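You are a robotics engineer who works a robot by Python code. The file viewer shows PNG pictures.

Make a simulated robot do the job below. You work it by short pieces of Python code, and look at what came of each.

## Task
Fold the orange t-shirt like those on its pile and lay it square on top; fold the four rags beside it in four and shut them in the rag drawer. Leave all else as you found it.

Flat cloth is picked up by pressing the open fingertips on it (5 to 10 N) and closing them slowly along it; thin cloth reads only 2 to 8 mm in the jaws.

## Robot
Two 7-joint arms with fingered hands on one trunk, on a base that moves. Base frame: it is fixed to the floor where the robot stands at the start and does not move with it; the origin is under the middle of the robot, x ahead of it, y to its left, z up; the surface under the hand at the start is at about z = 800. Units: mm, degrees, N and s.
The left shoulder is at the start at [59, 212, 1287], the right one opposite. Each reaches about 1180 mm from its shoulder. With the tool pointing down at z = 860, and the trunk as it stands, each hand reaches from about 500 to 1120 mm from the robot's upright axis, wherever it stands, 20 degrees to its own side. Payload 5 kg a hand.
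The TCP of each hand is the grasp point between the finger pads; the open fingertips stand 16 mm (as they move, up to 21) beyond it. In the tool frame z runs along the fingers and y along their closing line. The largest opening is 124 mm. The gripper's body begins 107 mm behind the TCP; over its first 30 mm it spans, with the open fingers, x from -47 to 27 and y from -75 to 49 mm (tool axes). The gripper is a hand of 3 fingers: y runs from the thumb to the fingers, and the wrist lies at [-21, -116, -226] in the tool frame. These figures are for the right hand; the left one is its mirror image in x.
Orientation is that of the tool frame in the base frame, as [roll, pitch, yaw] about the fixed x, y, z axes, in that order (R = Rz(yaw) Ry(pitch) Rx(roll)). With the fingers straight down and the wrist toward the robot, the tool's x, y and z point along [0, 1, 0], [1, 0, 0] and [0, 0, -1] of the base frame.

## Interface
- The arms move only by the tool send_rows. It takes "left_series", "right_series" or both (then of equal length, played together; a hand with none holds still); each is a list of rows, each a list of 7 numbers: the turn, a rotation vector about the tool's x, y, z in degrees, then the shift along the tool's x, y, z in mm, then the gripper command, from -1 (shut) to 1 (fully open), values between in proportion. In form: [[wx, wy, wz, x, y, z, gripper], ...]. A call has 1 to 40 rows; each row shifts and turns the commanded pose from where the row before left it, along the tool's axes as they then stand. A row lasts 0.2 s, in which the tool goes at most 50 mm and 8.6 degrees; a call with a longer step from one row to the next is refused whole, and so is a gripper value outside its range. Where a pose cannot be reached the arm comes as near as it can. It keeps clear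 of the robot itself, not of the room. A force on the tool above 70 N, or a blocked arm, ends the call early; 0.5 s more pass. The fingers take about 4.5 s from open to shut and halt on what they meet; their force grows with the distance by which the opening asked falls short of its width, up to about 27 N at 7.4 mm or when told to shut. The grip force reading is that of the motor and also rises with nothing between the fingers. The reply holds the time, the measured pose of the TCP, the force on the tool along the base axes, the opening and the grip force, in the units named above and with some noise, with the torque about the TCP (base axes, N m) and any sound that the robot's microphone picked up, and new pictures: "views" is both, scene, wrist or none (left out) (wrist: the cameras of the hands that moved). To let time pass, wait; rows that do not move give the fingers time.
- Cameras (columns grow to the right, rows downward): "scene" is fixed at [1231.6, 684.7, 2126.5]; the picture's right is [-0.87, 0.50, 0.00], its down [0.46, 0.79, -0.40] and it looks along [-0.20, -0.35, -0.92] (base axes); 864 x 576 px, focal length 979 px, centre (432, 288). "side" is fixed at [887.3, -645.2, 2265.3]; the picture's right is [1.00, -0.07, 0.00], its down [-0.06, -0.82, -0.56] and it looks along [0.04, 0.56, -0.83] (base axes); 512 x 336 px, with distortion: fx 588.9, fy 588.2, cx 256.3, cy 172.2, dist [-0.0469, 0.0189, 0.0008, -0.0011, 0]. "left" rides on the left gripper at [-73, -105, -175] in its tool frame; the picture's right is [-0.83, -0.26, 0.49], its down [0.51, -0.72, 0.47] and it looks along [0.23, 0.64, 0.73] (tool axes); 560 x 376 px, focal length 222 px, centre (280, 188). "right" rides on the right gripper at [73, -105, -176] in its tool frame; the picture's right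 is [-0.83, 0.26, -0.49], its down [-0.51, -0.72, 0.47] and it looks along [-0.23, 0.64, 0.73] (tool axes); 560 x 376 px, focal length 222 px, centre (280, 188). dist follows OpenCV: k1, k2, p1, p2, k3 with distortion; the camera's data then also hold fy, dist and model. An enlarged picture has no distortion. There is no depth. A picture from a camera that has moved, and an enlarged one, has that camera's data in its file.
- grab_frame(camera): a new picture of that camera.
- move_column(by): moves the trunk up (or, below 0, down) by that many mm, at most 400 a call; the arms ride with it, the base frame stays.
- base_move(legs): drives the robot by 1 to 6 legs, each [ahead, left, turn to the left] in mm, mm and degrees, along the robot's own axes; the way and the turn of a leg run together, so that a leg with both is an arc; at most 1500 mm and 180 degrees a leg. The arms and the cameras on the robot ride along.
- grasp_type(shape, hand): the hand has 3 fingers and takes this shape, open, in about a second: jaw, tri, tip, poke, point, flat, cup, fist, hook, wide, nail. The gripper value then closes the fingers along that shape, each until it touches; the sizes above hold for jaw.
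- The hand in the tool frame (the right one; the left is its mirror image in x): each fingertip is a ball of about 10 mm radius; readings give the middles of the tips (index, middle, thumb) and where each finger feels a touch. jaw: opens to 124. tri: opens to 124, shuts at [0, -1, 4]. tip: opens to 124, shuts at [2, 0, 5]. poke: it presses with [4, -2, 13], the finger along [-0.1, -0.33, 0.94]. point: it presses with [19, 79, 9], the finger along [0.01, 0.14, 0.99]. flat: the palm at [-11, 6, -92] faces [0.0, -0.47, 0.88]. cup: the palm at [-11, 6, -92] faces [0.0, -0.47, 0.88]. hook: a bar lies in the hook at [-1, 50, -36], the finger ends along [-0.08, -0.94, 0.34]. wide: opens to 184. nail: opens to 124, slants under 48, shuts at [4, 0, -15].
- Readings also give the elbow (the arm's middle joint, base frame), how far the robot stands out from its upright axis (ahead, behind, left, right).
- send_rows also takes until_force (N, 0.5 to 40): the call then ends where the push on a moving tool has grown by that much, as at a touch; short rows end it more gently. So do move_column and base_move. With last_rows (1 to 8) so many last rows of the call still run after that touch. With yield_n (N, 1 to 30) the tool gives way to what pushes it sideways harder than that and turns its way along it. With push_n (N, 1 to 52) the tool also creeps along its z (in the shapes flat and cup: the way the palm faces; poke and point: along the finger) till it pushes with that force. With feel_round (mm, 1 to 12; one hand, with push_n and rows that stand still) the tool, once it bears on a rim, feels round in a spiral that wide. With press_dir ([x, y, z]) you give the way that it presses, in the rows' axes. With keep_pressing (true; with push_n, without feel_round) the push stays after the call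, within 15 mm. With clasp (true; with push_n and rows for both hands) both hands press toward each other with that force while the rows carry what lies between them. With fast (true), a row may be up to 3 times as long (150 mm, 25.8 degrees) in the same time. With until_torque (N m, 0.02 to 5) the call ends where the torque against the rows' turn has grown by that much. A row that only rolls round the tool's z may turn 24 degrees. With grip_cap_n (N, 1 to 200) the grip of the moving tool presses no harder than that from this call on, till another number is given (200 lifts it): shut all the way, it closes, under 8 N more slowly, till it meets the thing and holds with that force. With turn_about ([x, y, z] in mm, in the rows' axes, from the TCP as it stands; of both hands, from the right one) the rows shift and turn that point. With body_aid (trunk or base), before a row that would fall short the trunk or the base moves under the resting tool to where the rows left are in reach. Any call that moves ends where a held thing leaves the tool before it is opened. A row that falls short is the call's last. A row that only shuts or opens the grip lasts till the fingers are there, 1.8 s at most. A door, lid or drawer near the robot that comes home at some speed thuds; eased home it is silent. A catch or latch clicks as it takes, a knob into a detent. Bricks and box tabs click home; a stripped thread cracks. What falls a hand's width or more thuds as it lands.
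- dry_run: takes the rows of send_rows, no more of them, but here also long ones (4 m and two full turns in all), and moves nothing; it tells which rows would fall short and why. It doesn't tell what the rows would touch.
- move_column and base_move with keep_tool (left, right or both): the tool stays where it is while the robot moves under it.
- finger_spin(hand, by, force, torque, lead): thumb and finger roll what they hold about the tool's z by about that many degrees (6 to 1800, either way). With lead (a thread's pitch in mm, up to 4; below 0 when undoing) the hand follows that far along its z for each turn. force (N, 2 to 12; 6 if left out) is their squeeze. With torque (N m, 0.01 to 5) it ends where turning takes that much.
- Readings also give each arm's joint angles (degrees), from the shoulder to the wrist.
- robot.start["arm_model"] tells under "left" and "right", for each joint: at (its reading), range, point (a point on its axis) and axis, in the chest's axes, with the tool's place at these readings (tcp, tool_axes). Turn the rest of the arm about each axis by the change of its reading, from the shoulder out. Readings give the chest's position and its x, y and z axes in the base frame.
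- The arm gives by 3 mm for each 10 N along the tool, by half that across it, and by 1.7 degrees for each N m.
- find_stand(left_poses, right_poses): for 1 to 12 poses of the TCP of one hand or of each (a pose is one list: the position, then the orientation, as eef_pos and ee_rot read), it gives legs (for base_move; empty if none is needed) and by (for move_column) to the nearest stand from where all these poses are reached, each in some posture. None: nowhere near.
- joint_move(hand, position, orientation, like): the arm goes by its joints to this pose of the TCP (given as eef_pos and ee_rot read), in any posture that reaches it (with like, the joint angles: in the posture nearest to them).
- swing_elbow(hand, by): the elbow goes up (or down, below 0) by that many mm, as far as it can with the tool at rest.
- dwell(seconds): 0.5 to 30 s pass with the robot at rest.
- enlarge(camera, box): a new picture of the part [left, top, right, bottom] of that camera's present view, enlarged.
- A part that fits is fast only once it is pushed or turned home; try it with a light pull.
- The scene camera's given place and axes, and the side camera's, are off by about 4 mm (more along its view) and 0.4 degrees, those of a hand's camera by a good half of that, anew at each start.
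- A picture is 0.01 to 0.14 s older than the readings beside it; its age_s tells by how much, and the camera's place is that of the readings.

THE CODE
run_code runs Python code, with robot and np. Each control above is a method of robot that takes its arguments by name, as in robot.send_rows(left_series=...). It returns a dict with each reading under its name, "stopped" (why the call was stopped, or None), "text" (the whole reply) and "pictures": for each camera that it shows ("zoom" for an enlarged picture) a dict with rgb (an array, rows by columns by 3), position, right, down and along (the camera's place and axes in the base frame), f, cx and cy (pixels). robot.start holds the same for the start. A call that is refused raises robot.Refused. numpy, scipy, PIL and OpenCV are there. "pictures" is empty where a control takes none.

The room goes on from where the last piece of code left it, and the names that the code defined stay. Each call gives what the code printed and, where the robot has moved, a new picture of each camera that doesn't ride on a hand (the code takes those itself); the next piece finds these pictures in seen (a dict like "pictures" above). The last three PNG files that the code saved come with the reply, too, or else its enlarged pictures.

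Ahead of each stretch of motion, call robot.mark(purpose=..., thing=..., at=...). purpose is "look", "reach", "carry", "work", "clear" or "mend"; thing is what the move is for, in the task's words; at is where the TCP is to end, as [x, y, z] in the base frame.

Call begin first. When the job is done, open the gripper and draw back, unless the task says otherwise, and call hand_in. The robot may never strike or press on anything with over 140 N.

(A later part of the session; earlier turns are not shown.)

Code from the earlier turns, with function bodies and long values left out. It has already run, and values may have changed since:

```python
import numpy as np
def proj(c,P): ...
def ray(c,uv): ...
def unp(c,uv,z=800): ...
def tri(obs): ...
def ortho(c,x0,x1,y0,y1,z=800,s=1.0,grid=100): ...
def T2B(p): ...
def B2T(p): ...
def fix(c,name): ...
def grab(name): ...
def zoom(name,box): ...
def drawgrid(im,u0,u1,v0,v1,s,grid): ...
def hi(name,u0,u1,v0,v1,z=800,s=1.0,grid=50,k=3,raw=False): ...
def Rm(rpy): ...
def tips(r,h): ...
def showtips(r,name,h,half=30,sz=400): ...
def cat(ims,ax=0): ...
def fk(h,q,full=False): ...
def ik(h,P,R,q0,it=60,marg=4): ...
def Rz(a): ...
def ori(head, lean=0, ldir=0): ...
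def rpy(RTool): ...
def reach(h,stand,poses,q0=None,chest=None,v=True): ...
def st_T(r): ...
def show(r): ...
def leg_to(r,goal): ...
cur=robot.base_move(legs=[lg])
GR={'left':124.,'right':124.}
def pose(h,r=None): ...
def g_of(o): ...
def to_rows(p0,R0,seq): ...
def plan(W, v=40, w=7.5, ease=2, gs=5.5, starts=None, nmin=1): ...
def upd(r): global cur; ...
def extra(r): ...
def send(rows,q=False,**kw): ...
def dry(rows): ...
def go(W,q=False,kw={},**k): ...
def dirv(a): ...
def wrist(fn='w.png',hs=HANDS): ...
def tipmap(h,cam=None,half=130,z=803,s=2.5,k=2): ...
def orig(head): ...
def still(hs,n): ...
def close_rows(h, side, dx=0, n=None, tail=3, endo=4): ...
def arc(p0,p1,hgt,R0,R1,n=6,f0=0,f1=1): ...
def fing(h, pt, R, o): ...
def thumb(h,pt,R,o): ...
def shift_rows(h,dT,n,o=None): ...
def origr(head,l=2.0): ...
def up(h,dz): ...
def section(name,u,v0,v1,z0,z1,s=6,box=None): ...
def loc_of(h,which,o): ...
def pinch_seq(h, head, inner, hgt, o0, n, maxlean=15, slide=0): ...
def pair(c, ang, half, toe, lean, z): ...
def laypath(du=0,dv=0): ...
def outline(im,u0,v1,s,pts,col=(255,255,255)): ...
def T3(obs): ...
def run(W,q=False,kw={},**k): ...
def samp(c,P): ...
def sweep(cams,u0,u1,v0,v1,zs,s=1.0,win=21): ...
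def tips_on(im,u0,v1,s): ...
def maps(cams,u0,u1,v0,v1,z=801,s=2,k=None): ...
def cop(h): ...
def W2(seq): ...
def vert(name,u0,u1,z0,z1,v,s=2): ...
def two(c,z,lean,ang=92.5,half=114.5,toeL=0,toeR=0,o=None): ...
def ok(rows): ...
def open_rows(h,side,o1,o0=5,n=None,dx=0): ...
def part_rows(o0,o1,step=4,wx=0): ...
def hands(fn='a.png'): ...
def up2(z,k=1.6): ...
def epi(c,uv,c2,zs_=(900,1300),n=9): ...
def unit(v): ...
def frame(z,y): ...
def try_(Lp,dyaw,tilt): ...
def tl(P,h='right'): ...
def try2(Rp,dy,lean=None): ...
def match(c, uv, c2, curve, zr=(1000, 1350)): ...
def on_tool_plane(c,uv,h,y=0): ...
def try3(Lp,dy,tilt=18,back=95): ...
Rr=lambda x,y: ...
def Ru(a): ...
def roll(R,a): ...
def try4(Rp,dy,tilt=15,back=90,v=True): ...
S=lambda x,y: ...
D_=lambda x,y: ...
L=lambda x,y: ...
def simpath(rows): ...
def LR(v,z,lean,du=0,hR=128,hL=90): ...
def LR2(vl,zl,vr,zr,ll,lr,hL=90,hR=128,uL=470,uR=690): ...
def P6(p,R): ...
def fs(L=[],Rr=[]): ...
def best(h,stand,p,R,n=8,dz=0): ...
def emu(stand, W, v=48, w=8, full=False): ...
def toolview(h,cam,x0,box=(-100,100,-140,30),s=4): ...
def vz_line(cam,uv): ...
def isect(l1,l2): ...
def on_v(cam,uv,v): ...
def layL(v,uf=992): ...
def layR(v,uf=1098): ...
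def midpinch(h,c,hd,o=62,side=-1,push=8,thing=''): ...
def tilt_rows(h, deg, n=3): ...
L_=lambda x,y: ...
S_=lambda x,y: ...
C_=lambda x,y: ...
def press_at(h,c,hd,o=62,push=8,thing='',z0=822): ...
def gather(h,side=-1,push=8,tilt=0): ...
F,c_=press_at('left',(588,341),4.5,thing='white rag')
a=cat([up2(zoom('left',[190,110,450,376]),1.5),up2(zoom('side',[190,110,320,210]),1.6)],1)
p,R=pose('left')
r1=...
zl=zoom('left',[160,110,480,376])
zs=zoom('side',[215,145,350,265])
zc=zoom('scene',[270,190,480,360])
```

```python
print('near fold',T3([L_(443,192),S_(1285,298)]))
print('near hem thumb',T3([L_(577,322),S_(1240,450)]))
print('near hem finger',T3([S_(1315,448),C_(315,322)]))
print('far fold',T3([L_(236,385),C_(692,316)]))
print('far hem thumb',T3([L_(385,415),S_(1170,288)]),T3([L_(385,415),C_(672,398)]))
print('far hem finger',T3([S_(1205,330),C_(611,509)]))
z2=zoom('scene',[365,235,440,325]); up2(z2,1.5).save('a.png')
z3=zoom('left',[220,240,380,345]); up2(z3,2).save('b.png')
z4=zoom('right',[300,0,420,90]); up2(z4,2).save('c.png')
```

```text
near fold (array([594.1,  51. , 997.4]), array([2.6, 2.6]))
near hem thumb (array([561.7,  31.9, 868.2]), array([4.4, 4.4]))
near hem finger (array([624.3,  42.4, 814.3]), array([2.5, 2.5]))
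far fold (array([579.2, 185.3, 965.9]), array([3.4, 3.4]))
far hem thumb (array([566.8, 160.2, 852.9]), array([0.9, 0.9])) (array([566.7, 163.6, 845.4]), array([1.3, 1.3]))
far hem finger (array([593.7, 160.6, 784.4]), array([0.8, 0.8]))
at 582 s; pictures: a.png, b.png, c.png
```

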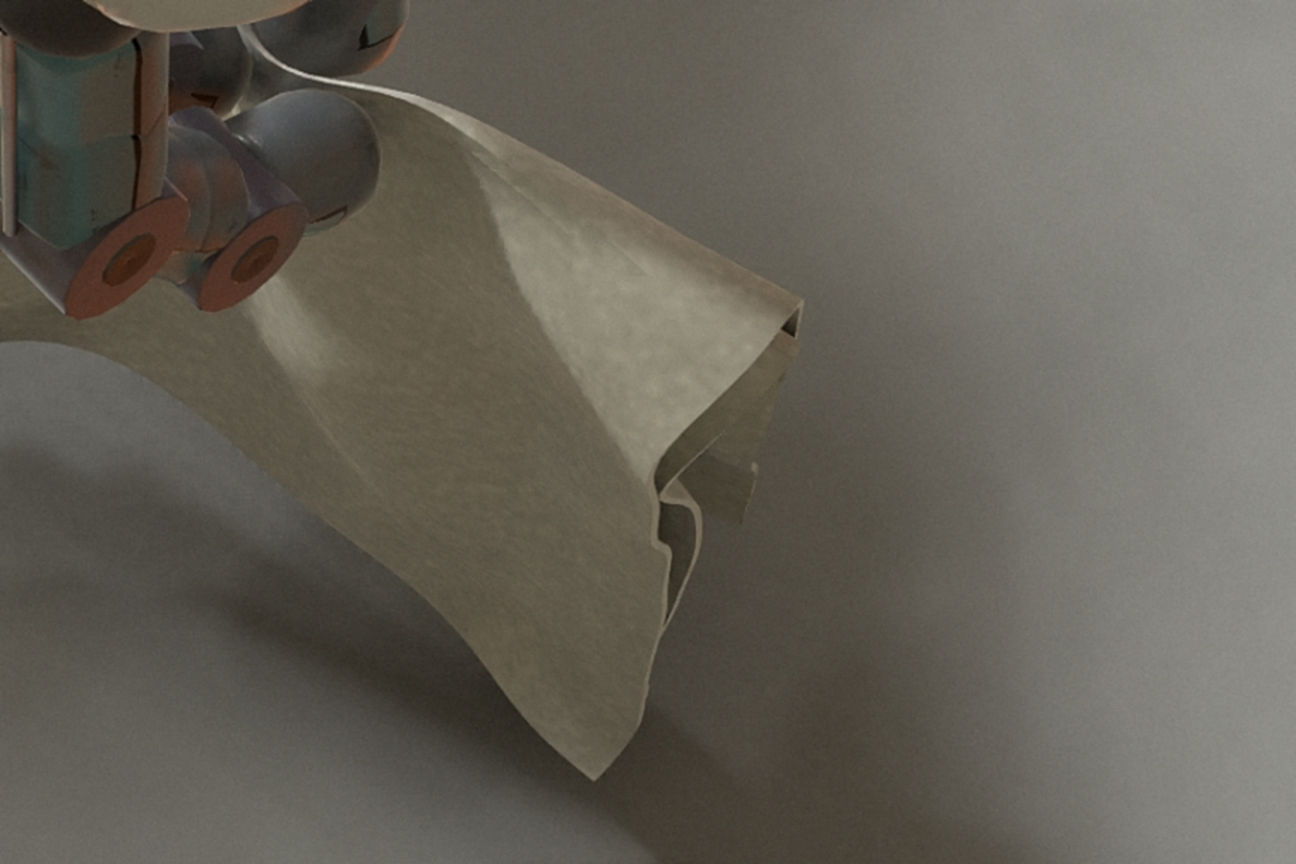

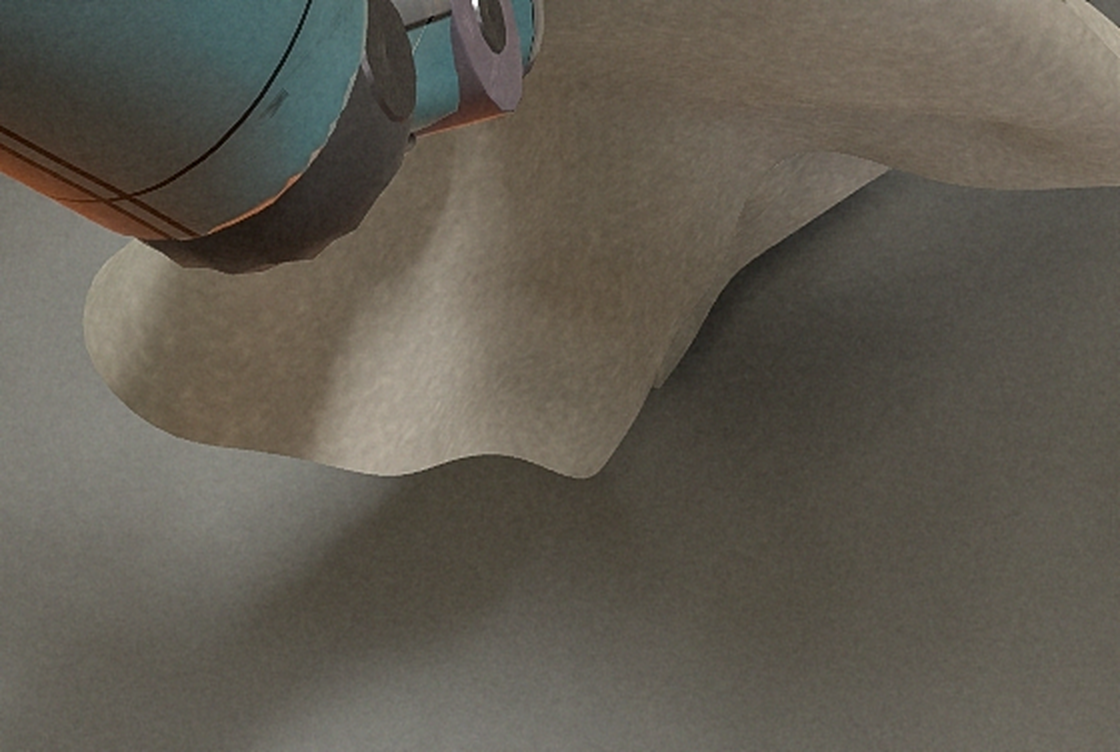

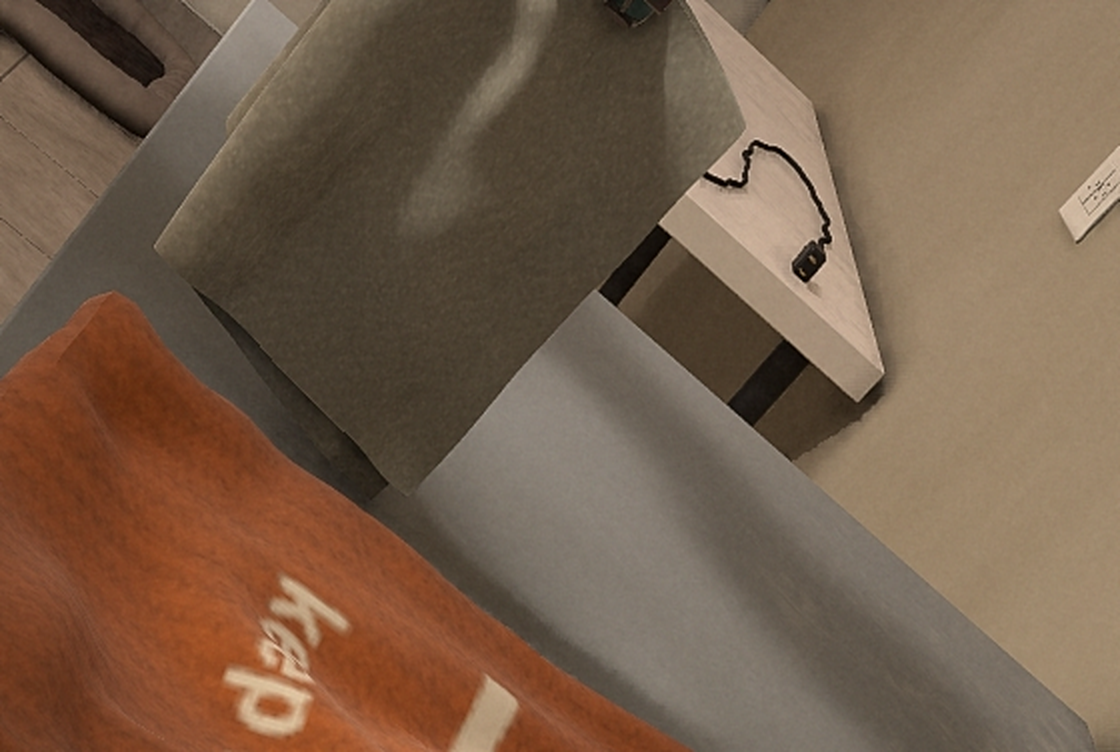

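```python
R_=lambda x,y:(z4,(x/2,y/2)); Z2=lambda x,y:(z2,(x/1.5,y/1.5)); Z3=lambda x,y:(z3,(x/2,y/2))
print('near hem finger',T3([R_(155,247),S_(1322,447),C_(315,322)]))
print('near hem thumb',T3([R_(228,130),L_(577,322)]),T3([R_(228,130),S_(1240,450)]))
print('far hem finger',T3([R_(410,495),Z2(595,779)]))
print('far fold',T3([R_(745,135),Z2(803,300)]))
print('far hem thumb',T3([Z3(590,475),Z2(757,468)]),T3([Z3(590,475),Z2(742,521)]),T3([Z3(657,386),Z2(742,521)]),T3([Z3(657,386),Z2(595,779)]))
```

```text
near hem finger (array([625.6,  40.9, 830.6]), array([6.2, 5.6, 7.6]))
near hem thumb (array([557.9,  35.9, 864.8]), array([4.2, 4.2])) (array([566.8,  37.3, 865.2]), array([3.1, 3.1]))
far hem finger (array([606.6, 173.6, 823. ]), array([1.2, 1.2]))
far fold (array([576.5, 191.9, 970.3]), array([3.6, 3.6]))
far hem thumb (array([563.4, 161.4, 850.9]), array([2.1, 2.1])) (array([566.9, 163.9, 841.6]), array([0.4, 0.4])) (array([570.9, 154. , 830.4]), array([10., 10.])) (array([593.3, 161.1, 781.1]), array([2.7, 2.7]))
at 582 s; pictures: none, as the robot has not moved
```

```python
hd=-10
W={'left':[((640,-30,990),ori(-7),None),((680,-125,960),ori(hd),None),((725,-185,890),ori(hd),None),((782,-197,856),ori(hd),None),((852,-199,826),origr(hd,-5),None),((916,-202,778),origr(hd,-16),None),((964,-205,734),origr(hd,-27),None),((998,-207,715),origr(hd,-33),None)]}
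r1=plan(W,v=21,w=4.5); print(len(r1['left']),ok(r1))
if ok(r1)[0]:
    robot.mark(purpose='carry',thing='white rag',at=list(T2B(np.array([998,-207,715.])).round()))
    send(r1)
    zl=zoom('left',[160,110,480,376]); zs=zoom('side',[360,230,480,330]); zc=zoom('scene',[0,210,240,400])
    cat([up2(zl,1.5),up2(zs,1.6)],1).save('a.png'); up2(zc,1.2).save('b.png')
```

```text
35 (True, 'every row is in reach')
  >> ["left joints allow a turn about the tool's z of: [120.0, -60.0]"]
t=589.2 stopped: None stand [ 789.5 -549.    89.7] chest z 1291.3
  left [ 997.1 -208.3  715.3] head -10 z [-0.53  0.1  -0.84] F [-1.3  0.2 -1.4] open 4.8 gf 27.2 q [66, 4, -90, 105, 44, -94, -2] el [ 584. -158.  934.]
  right [1348.3  119.5  883.5] head 180 z [-0. -0. -1.] F [ 0.1 -0.2 -0.8] open 59.6 gf 0.0 q [-47, 121, 30, 69, -19, 66, 64] el [1403. -229. 1344.]
at 589 s; pictures: scene, side, a.png, b.png
```

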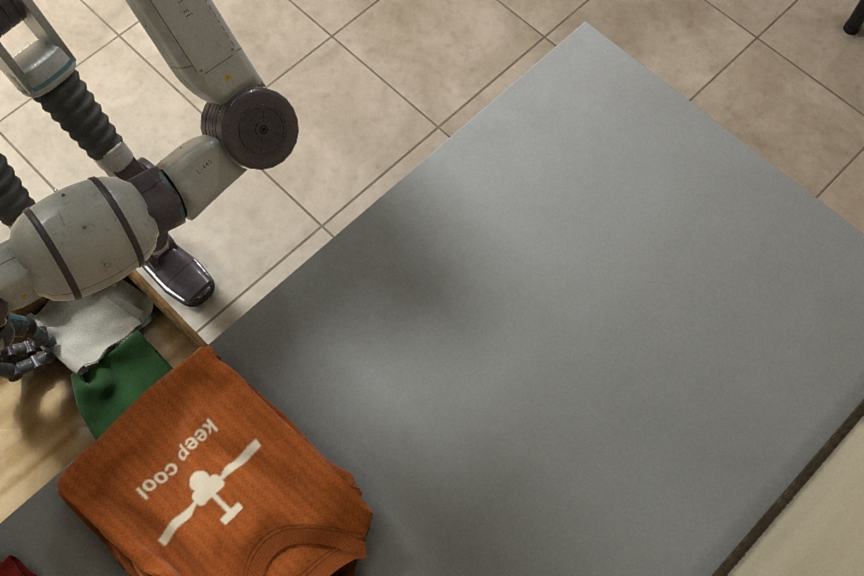

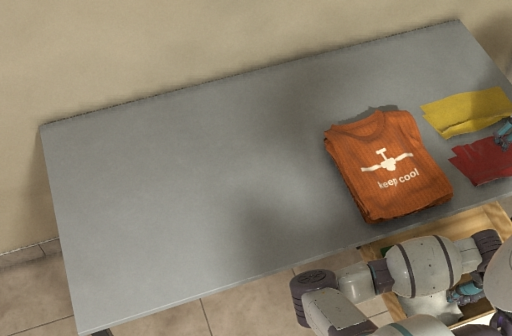

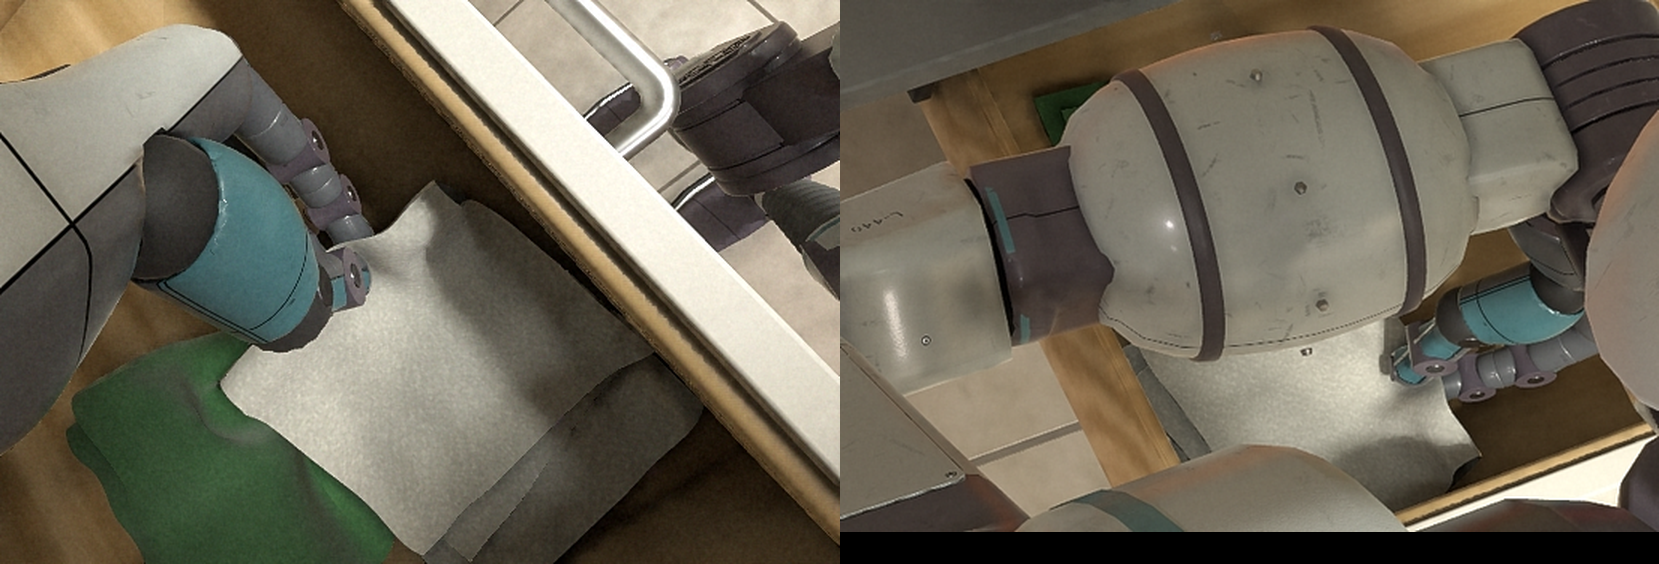

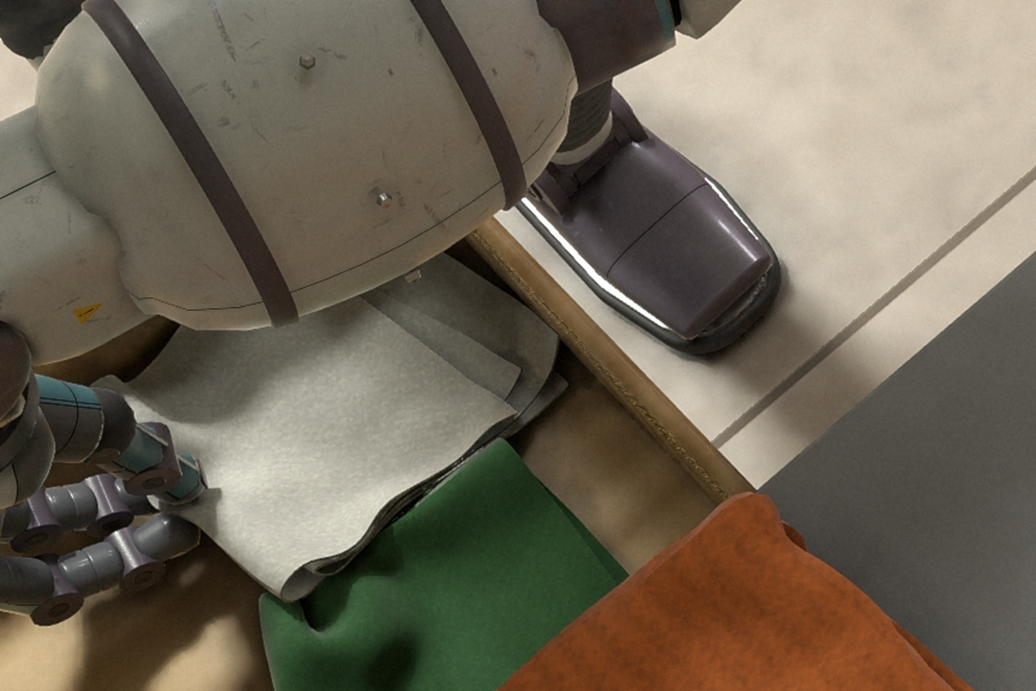

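```python
maps(['left','scene'],800,1080,-320,-80,z=694,s=3).save('b.png')
hands('a.png')
```

```text
at 589 s; pictures: b.png, a.png
```

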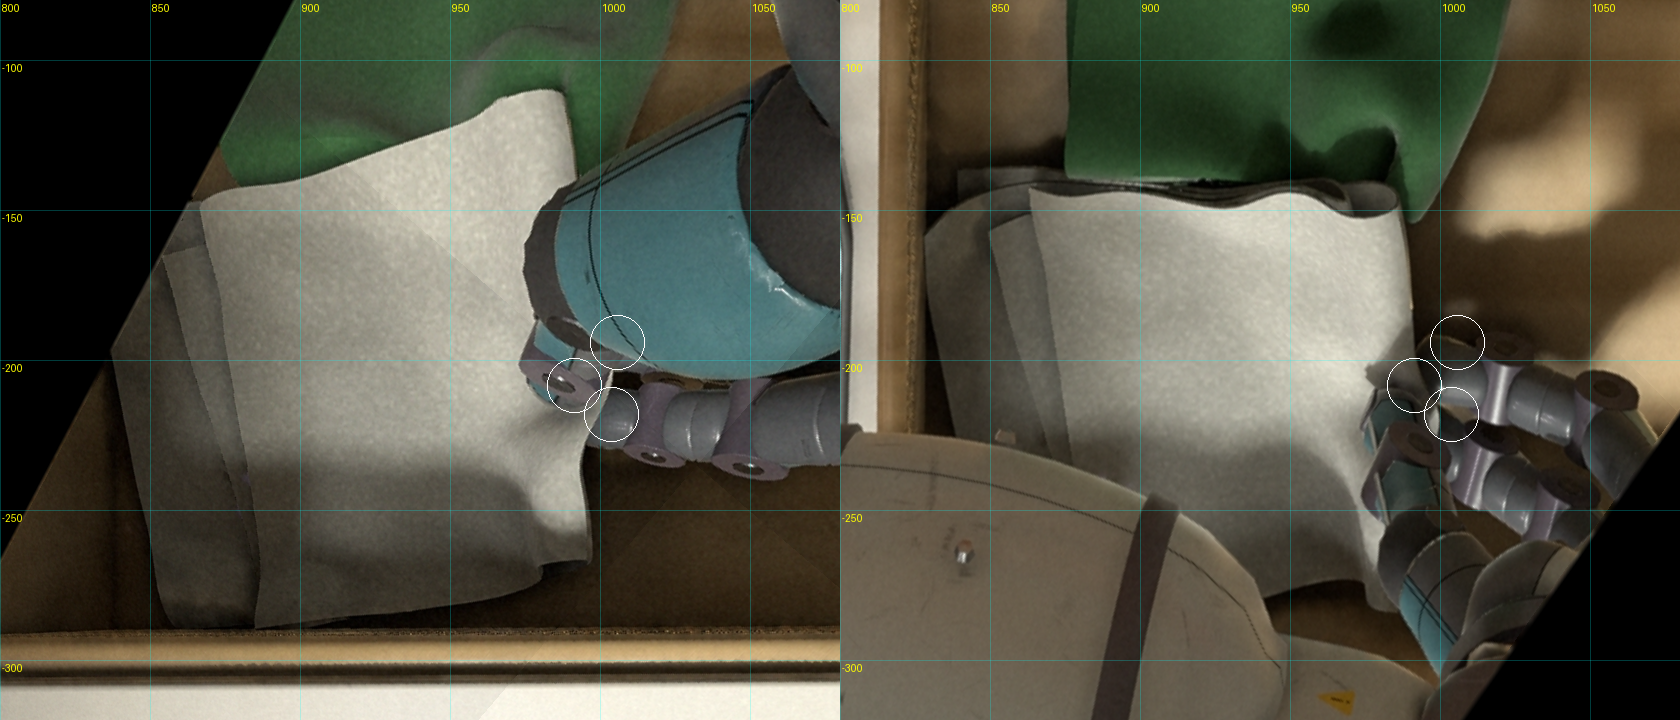

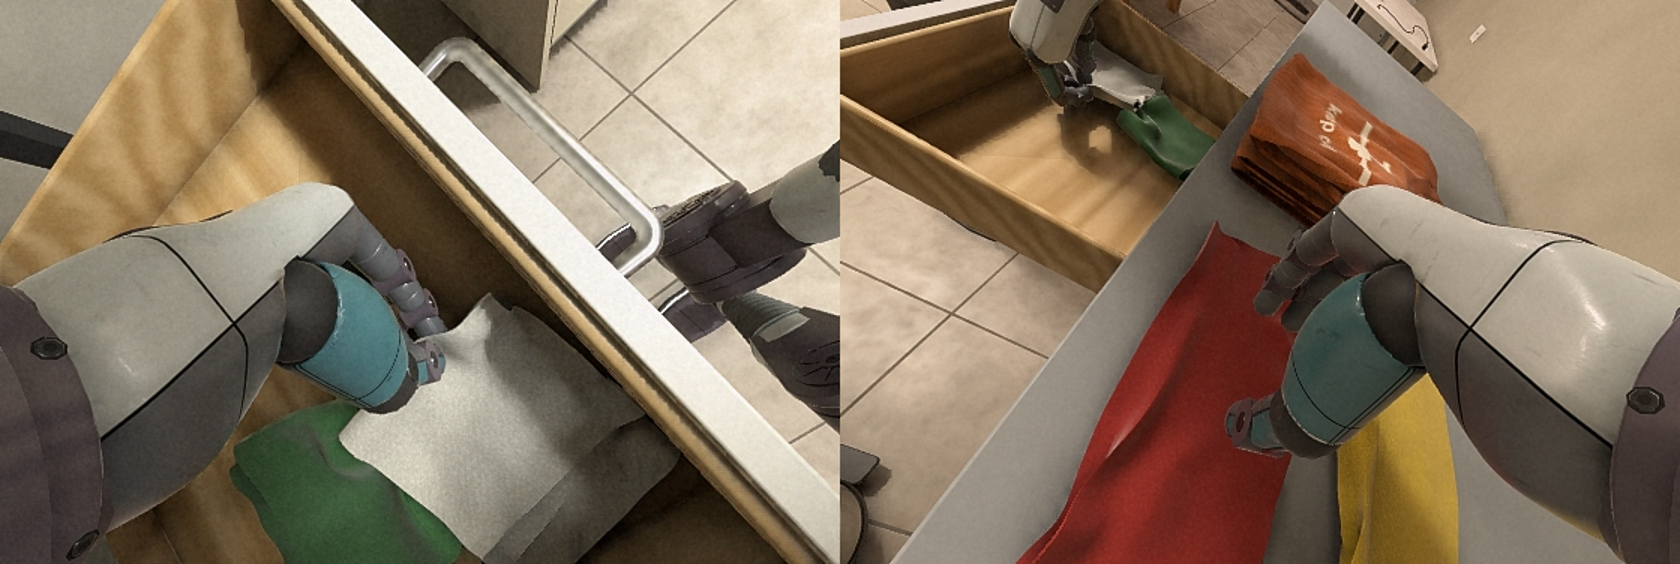

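```python
robot.mark(purpose='clear',thing='white rag',at=list(T2B(np.array([800,-150,900.])).round()))
W={'left':[((994,-208,718),None,20),((1012,-210,718),None,22),((1034,-212,724),None,24),((1020,-205,790),origr(-8,-20),28),((930,-180,865),origr(-3,-4),30),((800,-150,900),origr(0,8),30)]}
GR['left']=5
rows=plan(W,v=22,w=5,gs=5); print(len(rows['left']),ok(rows)); assert ok(rows)[0]
send(rows)
maps(['left','side','scene'],810,1110,-320,40,z=692,s=2).save('a.png')
cat([tipmap('right',half=200,s=2),tipmap('right','side',half=200,s=2,k=5)],1).save('b.png')
```

```text
22 (True, 'every row is in reach')
  >> ["left joints allow a turn about the tool's z of: [240.0, -30.0]"]
t=594.5 stopped: None stand [ 789.5 -548.9   89.7] chest z 1291.9
  left [ 800.8 -149.8  900.9] head -0 z [ 0.14 -0.   -0.99] F [0.7 0.4 0.3] open 27.1 gf 0.0 q [57, 48, -57, 137, 69, -62, -17] el [ 248. -273. 1010.]
  right [1348.4  119.3  883.4] head 180 z [-0. -0. -1.] F [ 0.1 -0.2 -0.7] open 59.6 gf 0.1 q [-47, 121, 30, 69, -19, 66, 64] el [1403. -229. 1344.]
at 595 s; pictures: scene, side, a.png, b.png
```

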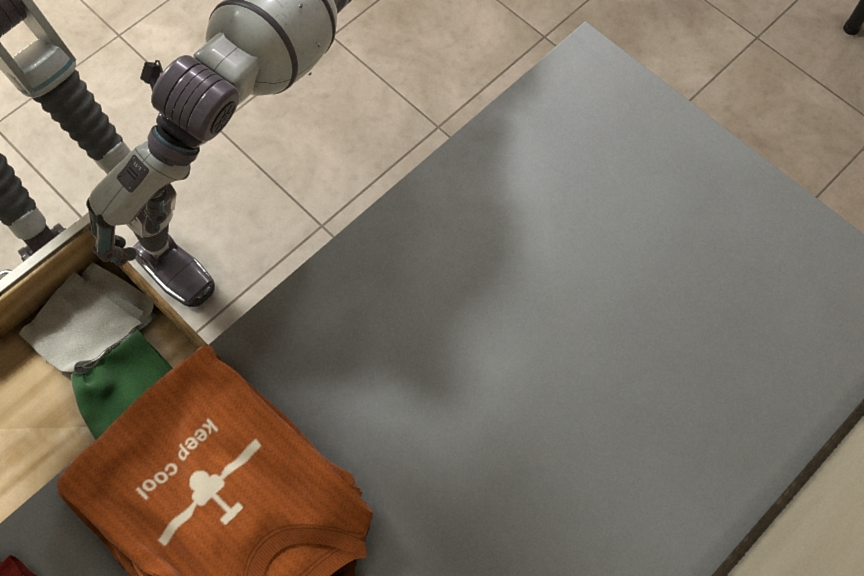

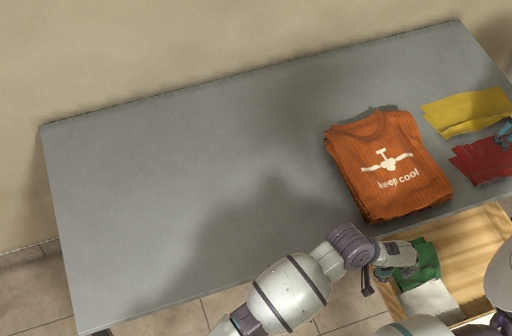

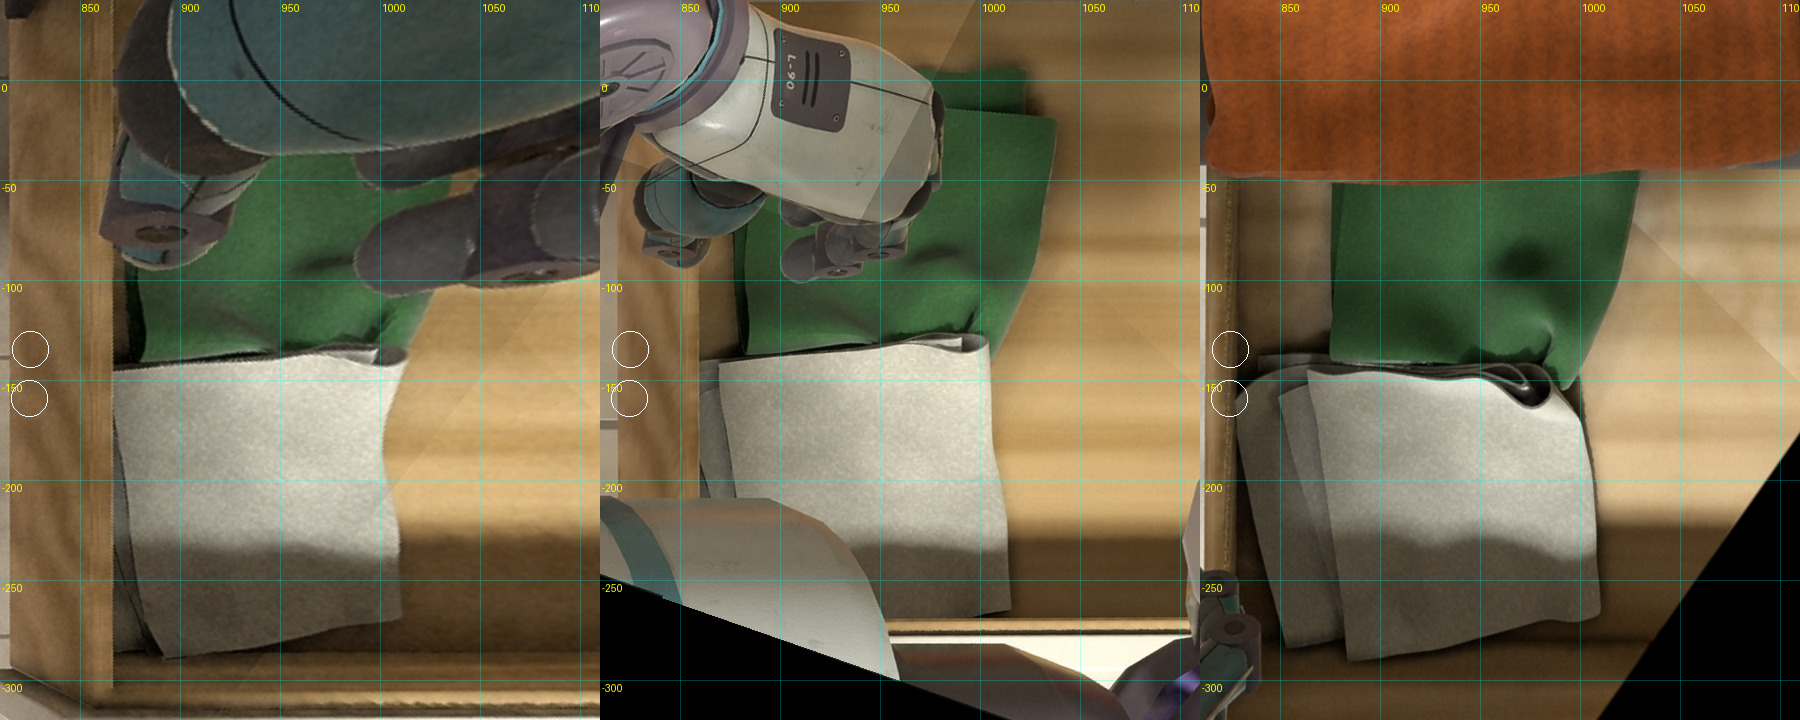

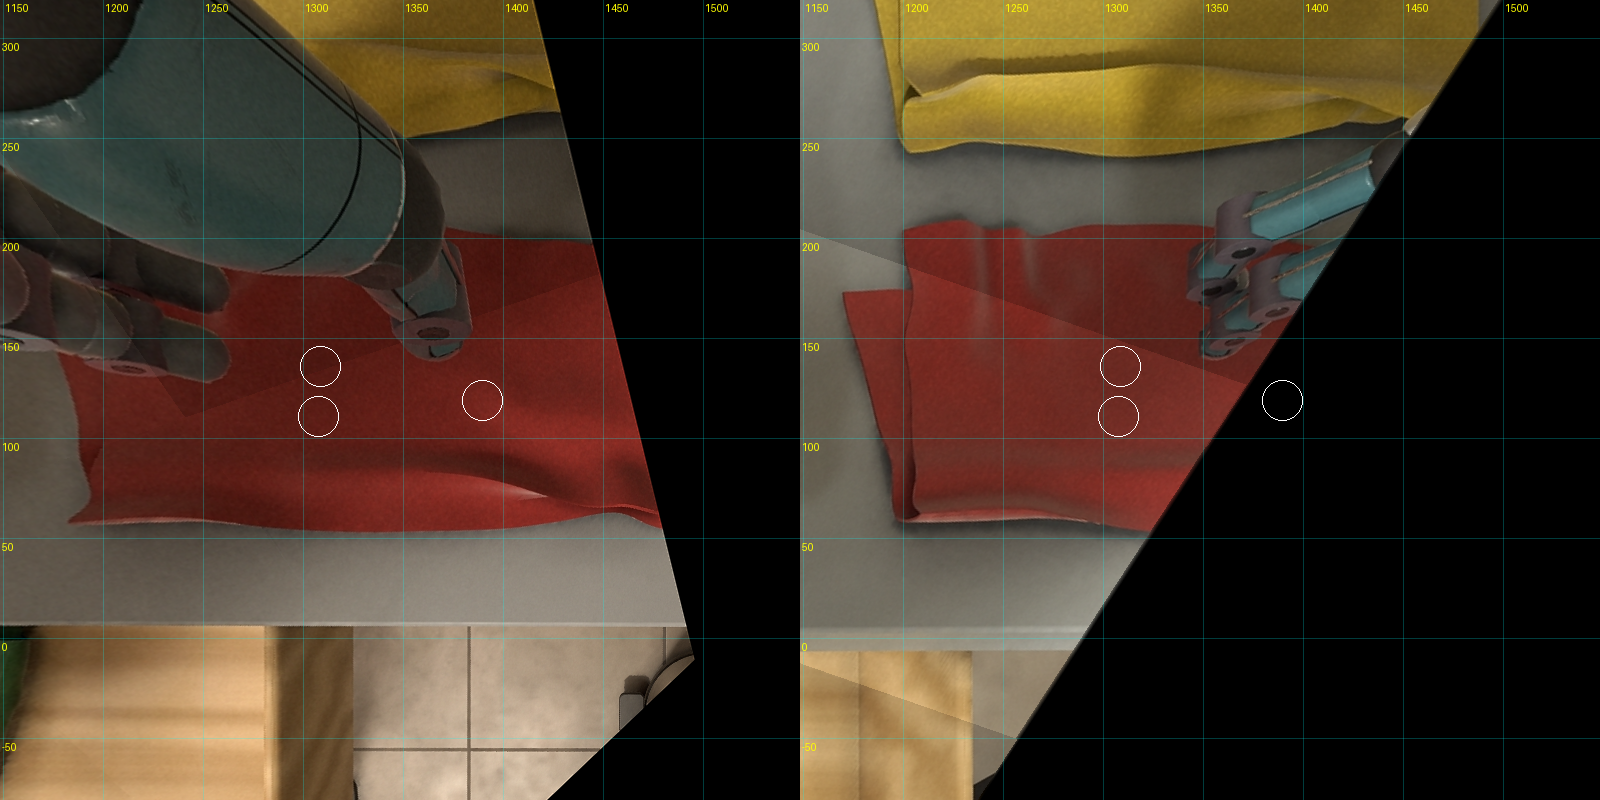

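```python
def press_at(h,c,hd,o=62,push=8,thing='',z0=822,lean=0.3):
    robot.mark(purpose='reach',thing=thing,at=list(T2B(np.array([c[0],c[1],820.])).round()))
    send(plan({h:[((c[0],c[1],z0+16),origr(hd,lean),o),((c[0],c[1],z0),origr(hd,lean),o)]},v=14),q=True)
    send(still([h],3),push_n=push,q=True)
    F=np.array(cur[h+'_wrist_force']); c_=cop(h)
    print('pressed',pose(h)[0].round(1),F.round(1),'cop',c_); return F[2],c_
F,c_=press_at('right',(1341,124),180,o=65,thing='red rag',lean=0.6,z0=823)
if F>4 and abs(c_)<36:
    gather('right',tilt=-c_/22.)
cat([up2(zoom('right',[90,110,400,376]),1.5),up2(zoom('side',[430,110,512,200]),1.6)],1).save('a.png')
maps(['right','side'],1150,1550,0,300,z=803,s=2).save('b.png')
```

```text
>> ["right joints allow a turn about the tool's z of: [260.0, -360.0]"]
  >> ['left_mean force: [0.4, 0.5, 0.18]', 'right_mean force: [0.36, -0.53, 3.21]', "right joints allow a turn about the tool's z of: [260.0, -360.0]"]
pressed [1340.4  124.4  819.5] [ 0.8 -0.9  7.7] cop -11.2
  >> ['left_mean force: [0.49, 0.56, -0.02]', 'right_mean force: [-2.12, -0.35, 8.18]', "right joints allow a turn about the tool's z of: [270.0, -360.0]"]
t=601.3 stopped: None stand [ 789.5 -549.    89.7] chest z 1291.8
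  left [ 800.3 -150.3  901. ] head -0 z [ 0.14  0.   -0.99] F [ 0.6  0.4 -0.1] open 27.1 gf 0.0 q [58, 48, -58, 137, 69, -62, -17] el [ 248. -273. 1010.]
  right [1370.2  124.8  818.6] head 180 z [-0.01 -0.   -1.  ] F [-2.2  0.1  8.2] open 12.1 gf 26.5 q [-58, 125, 33, 60, -14, 67, 57] el [1387. -201. 1298.]
at 601 s; pictures: scene, side, a.png, b.png
```

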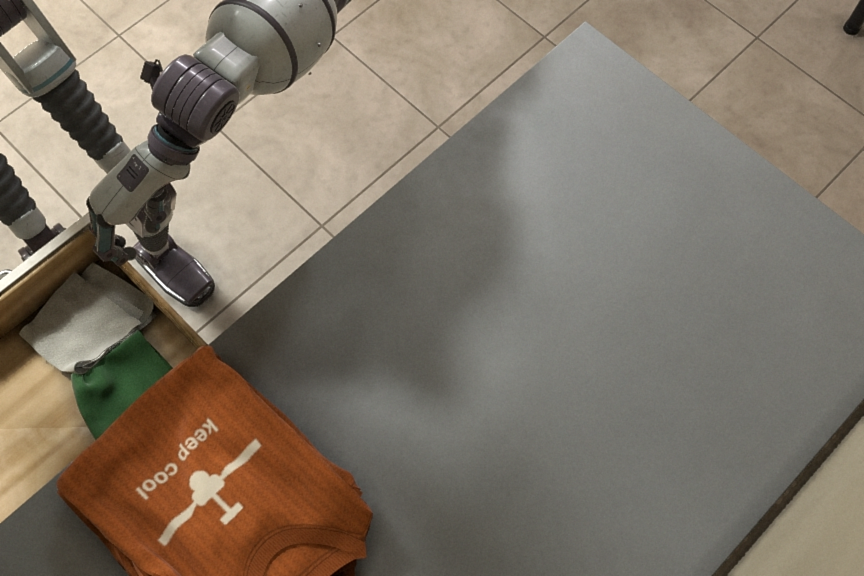

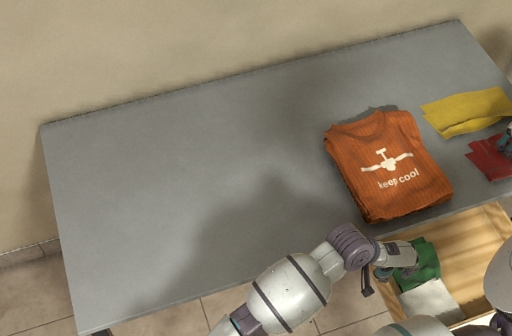

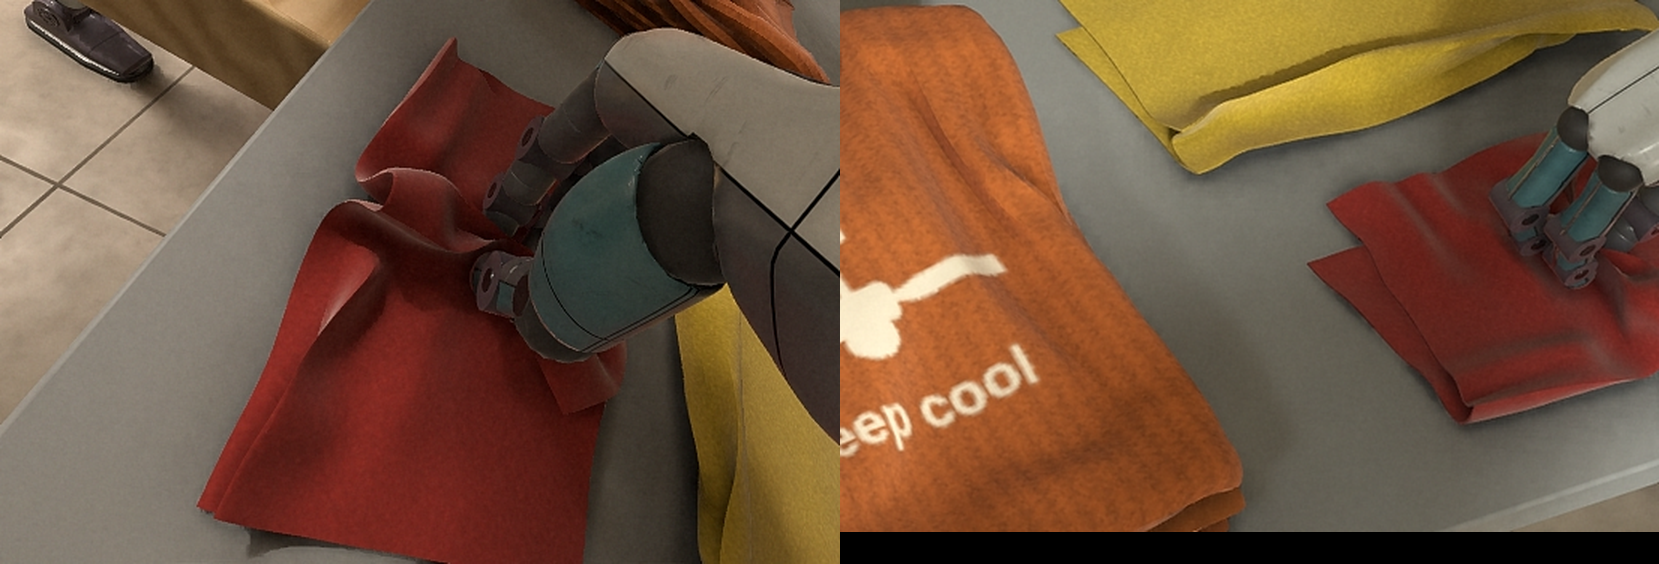

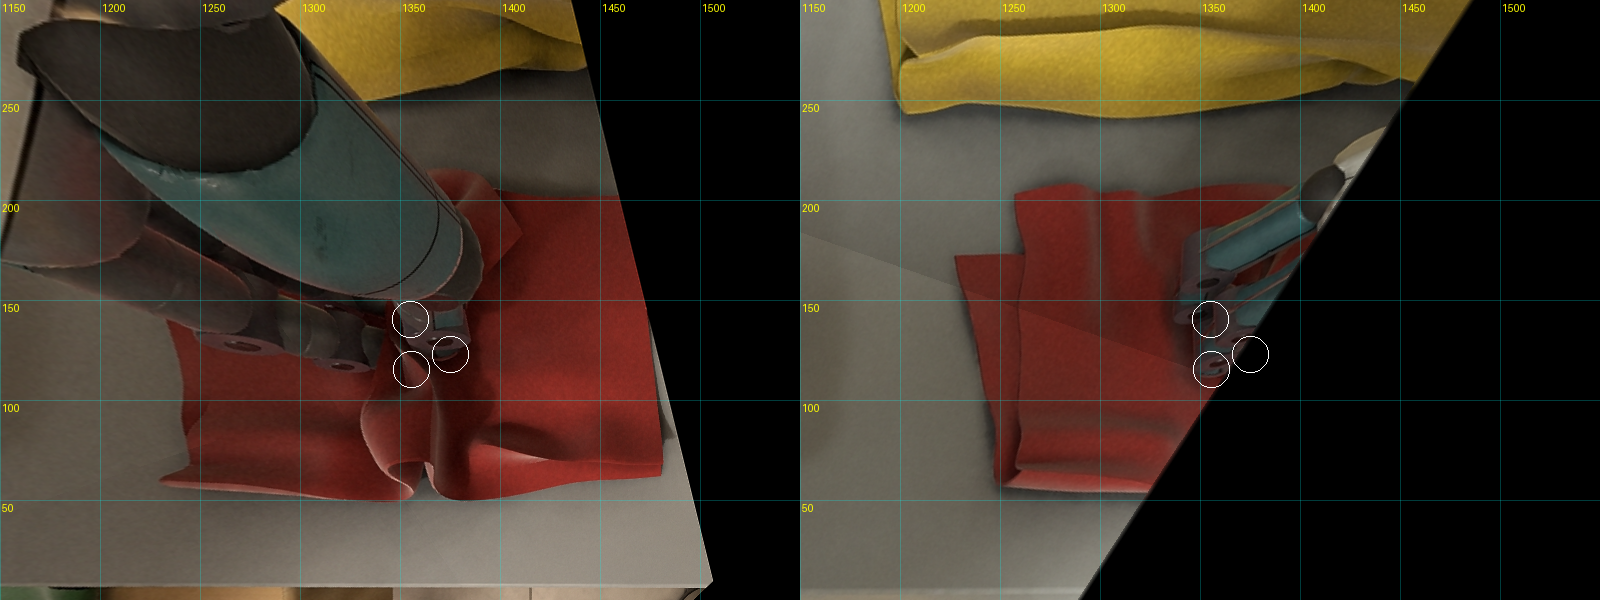

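```python
robot.mark(purpose='work',thing='red rag',at=list(T2B(np.array([1372,60,990.])).round()))
p,R=pose('right')
W={'right':[((p[0],p[1],850),ori(180),None),((p[0],p[1]-6,925),ori(181),None),((1372,60,990),ori(184),None)]}
r1=plan(W,v=17,w=4); print(len(r1['right']),ok(r1)); assert ok(r1)[0]
send(r1)
zr=zoom('right',[80,110,400,376]); zs=zoom('side',[430,90,512,200]); 
cl=grab('left'); uv=proj(cl,T2B(np.array([1372,60,920.]))); print(uv)
zl=zoom('left',[uv[0]-60,uv[1]-45,uv[0]+60,uv[1]+45])
cat([up2(zr,1.5),up2(zs,1.6)],1).save('a.png'); up2(zl,1.6).save('b.png')
```

```text
14 (True, 'every row is in reach')
  >> ["right joints allow a turn about the tool's z of: [110.0, -260.0]"]
t=604.5 stopped: None stand [ 789.5 -549.    89.7] chest z 1290.9
  left [ 800.8 -149.8  900.7] head -0 z [ 0.14 -0.   -0.99] F [0.1 0.6 0.1] open 27.1 gf 0.0 q [58, 48, -57, 137, 69, -62, -17] el [ 248. -272. 1009.]
  right [1372.7   59.2  984.8] head -176 z [ 0.01  0.01 -1.  ] F [-0.4 -0.2 -1.2] open 11.9 gf 27.5 q [-26, 113, 21, 80, -29, 73, 69] el [1437. -317. 1390.]
[180.67433836 111.58473057]
at 605 s; pictures: scene, side, a.png, b.png
```

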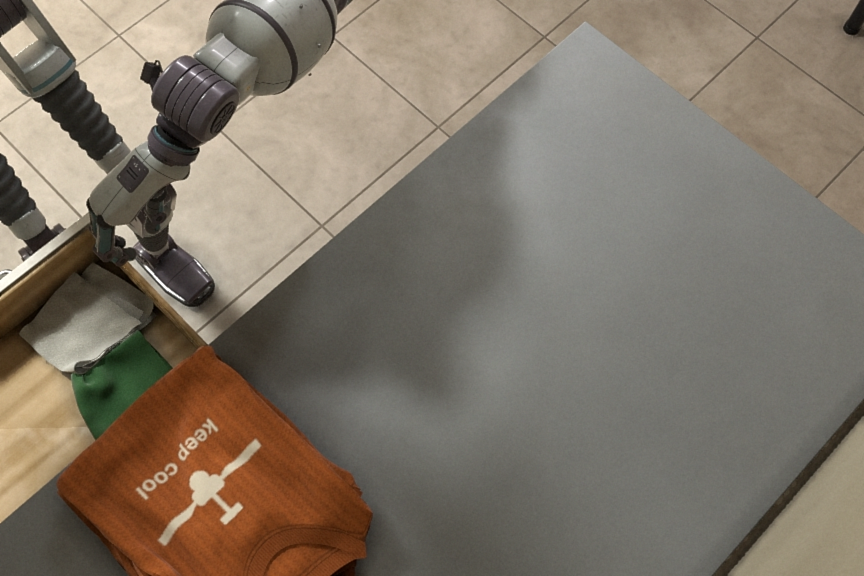

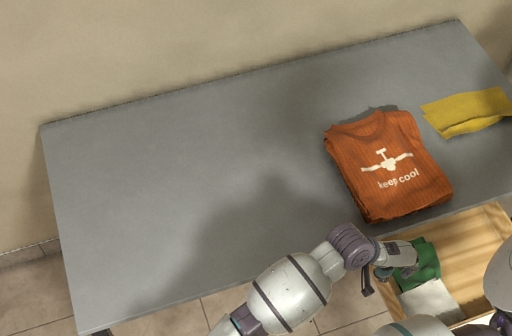

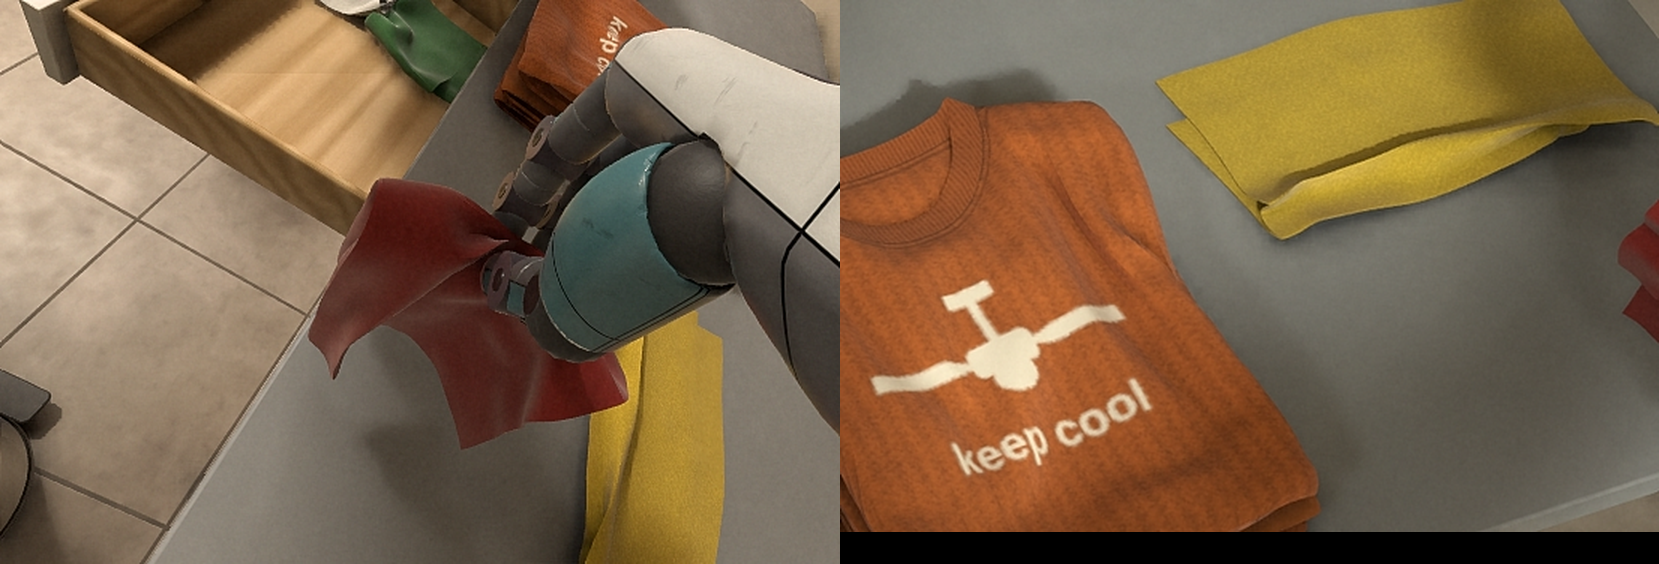

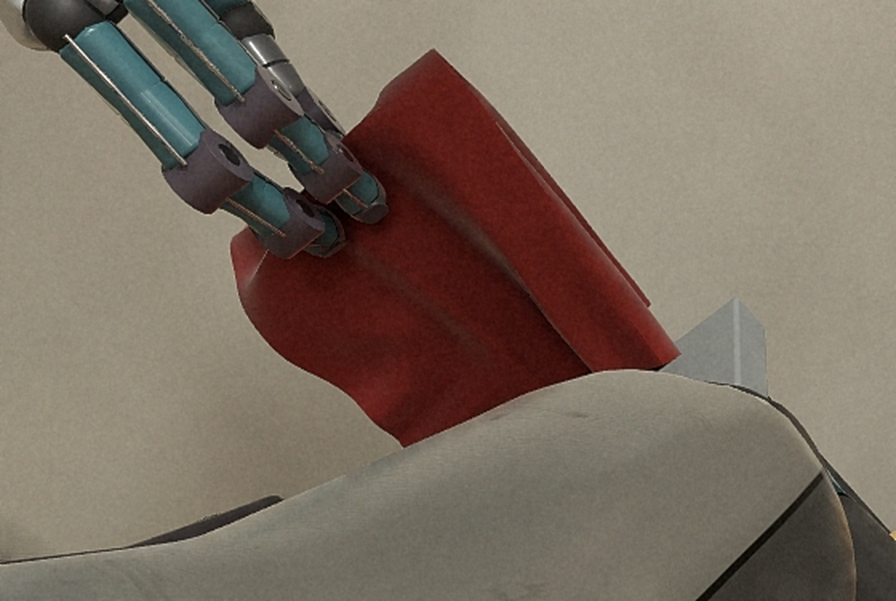

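```python
R_=lambda x,y:(zr,(x/1.5,y/1.5)); L_=lambda x,y:(zl,(x/1.6,y/1.6)); S_=lambda x,y:(zs,((x-840)/1.6,y/1.6))
print('near fold',T3([R_(378,181),L_(434,50)]))
print('near hem thumb',T3([R_(333,378),L_(650,305)]),T3([R_(308,335),L_(650,305)]))
print('far fold',T3([R_(628,390),L_(233,250)]),T3([S_(1622,255),L_(233,260)]))
print('far hem finger',T3([S_(1622,312),L_(410,452)]))
print('right wall', [B2T(unp(zr,(x/1.5,y/1.5),758)).round() for x,y in ((200,105),(330,180),(110,50))])
def layR(v0,v1,hd=190,uf=1092):
    return [((1375,v0+25,960),ori(hd),None),((1352,v0,895),ori(hd),None),((1308,v0,857),ori(hd),None),((1238,v0+(v1-v0)*.2,827),origr(hd,-6),None),((1174,v0+(v1-v0)*.4,778),origr(hd,-16),None),((uf+34,v0+(v1-v0)*.7,734),origr(hd,-27),None),((uf,v1,716),origr(hd,-33),None)]
for v0,v1 in ((-92,-72),(-197,-205)):
    W={'right':[((1378,-40,988),ori(188),None)]+layR(v0,v1)}
    if v0>-100: W['right'][1]=((1375,v0,960),ori(190),None)
    r1=plan(W,v=21,w=4.5); print(v1,len(r1['right']),ok(r1))
```

```text
near fold (array([1379.2,  -10.3,  995.5]), array([1.5, 1.5]))
near hem thumb (array([1423.4,   20.9,  856. ]), array([12.7, 12.7])) (array([1407.8,    5.5,  859. ]), array([2.5, 2.5]))
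far fold (array([1397.5,  127.8,  988.9]), array([3.8, 3.8])) (array([1253.6,   56.5,  998.6]), array([1.7, 1.7]))
far hem finger (array([1303. ,   81.8,  899.8]), array([11.5, 11.5]))
right wall [array([1265., -170.,  758.]), array([1260.,  -46.,  758.]), array([1267., -249.,  758.])]
-72 29 (True, 'every row is in reach')
-205 33 (True, 'every row is in reach')
at 606 s; pictures: scene, side
```

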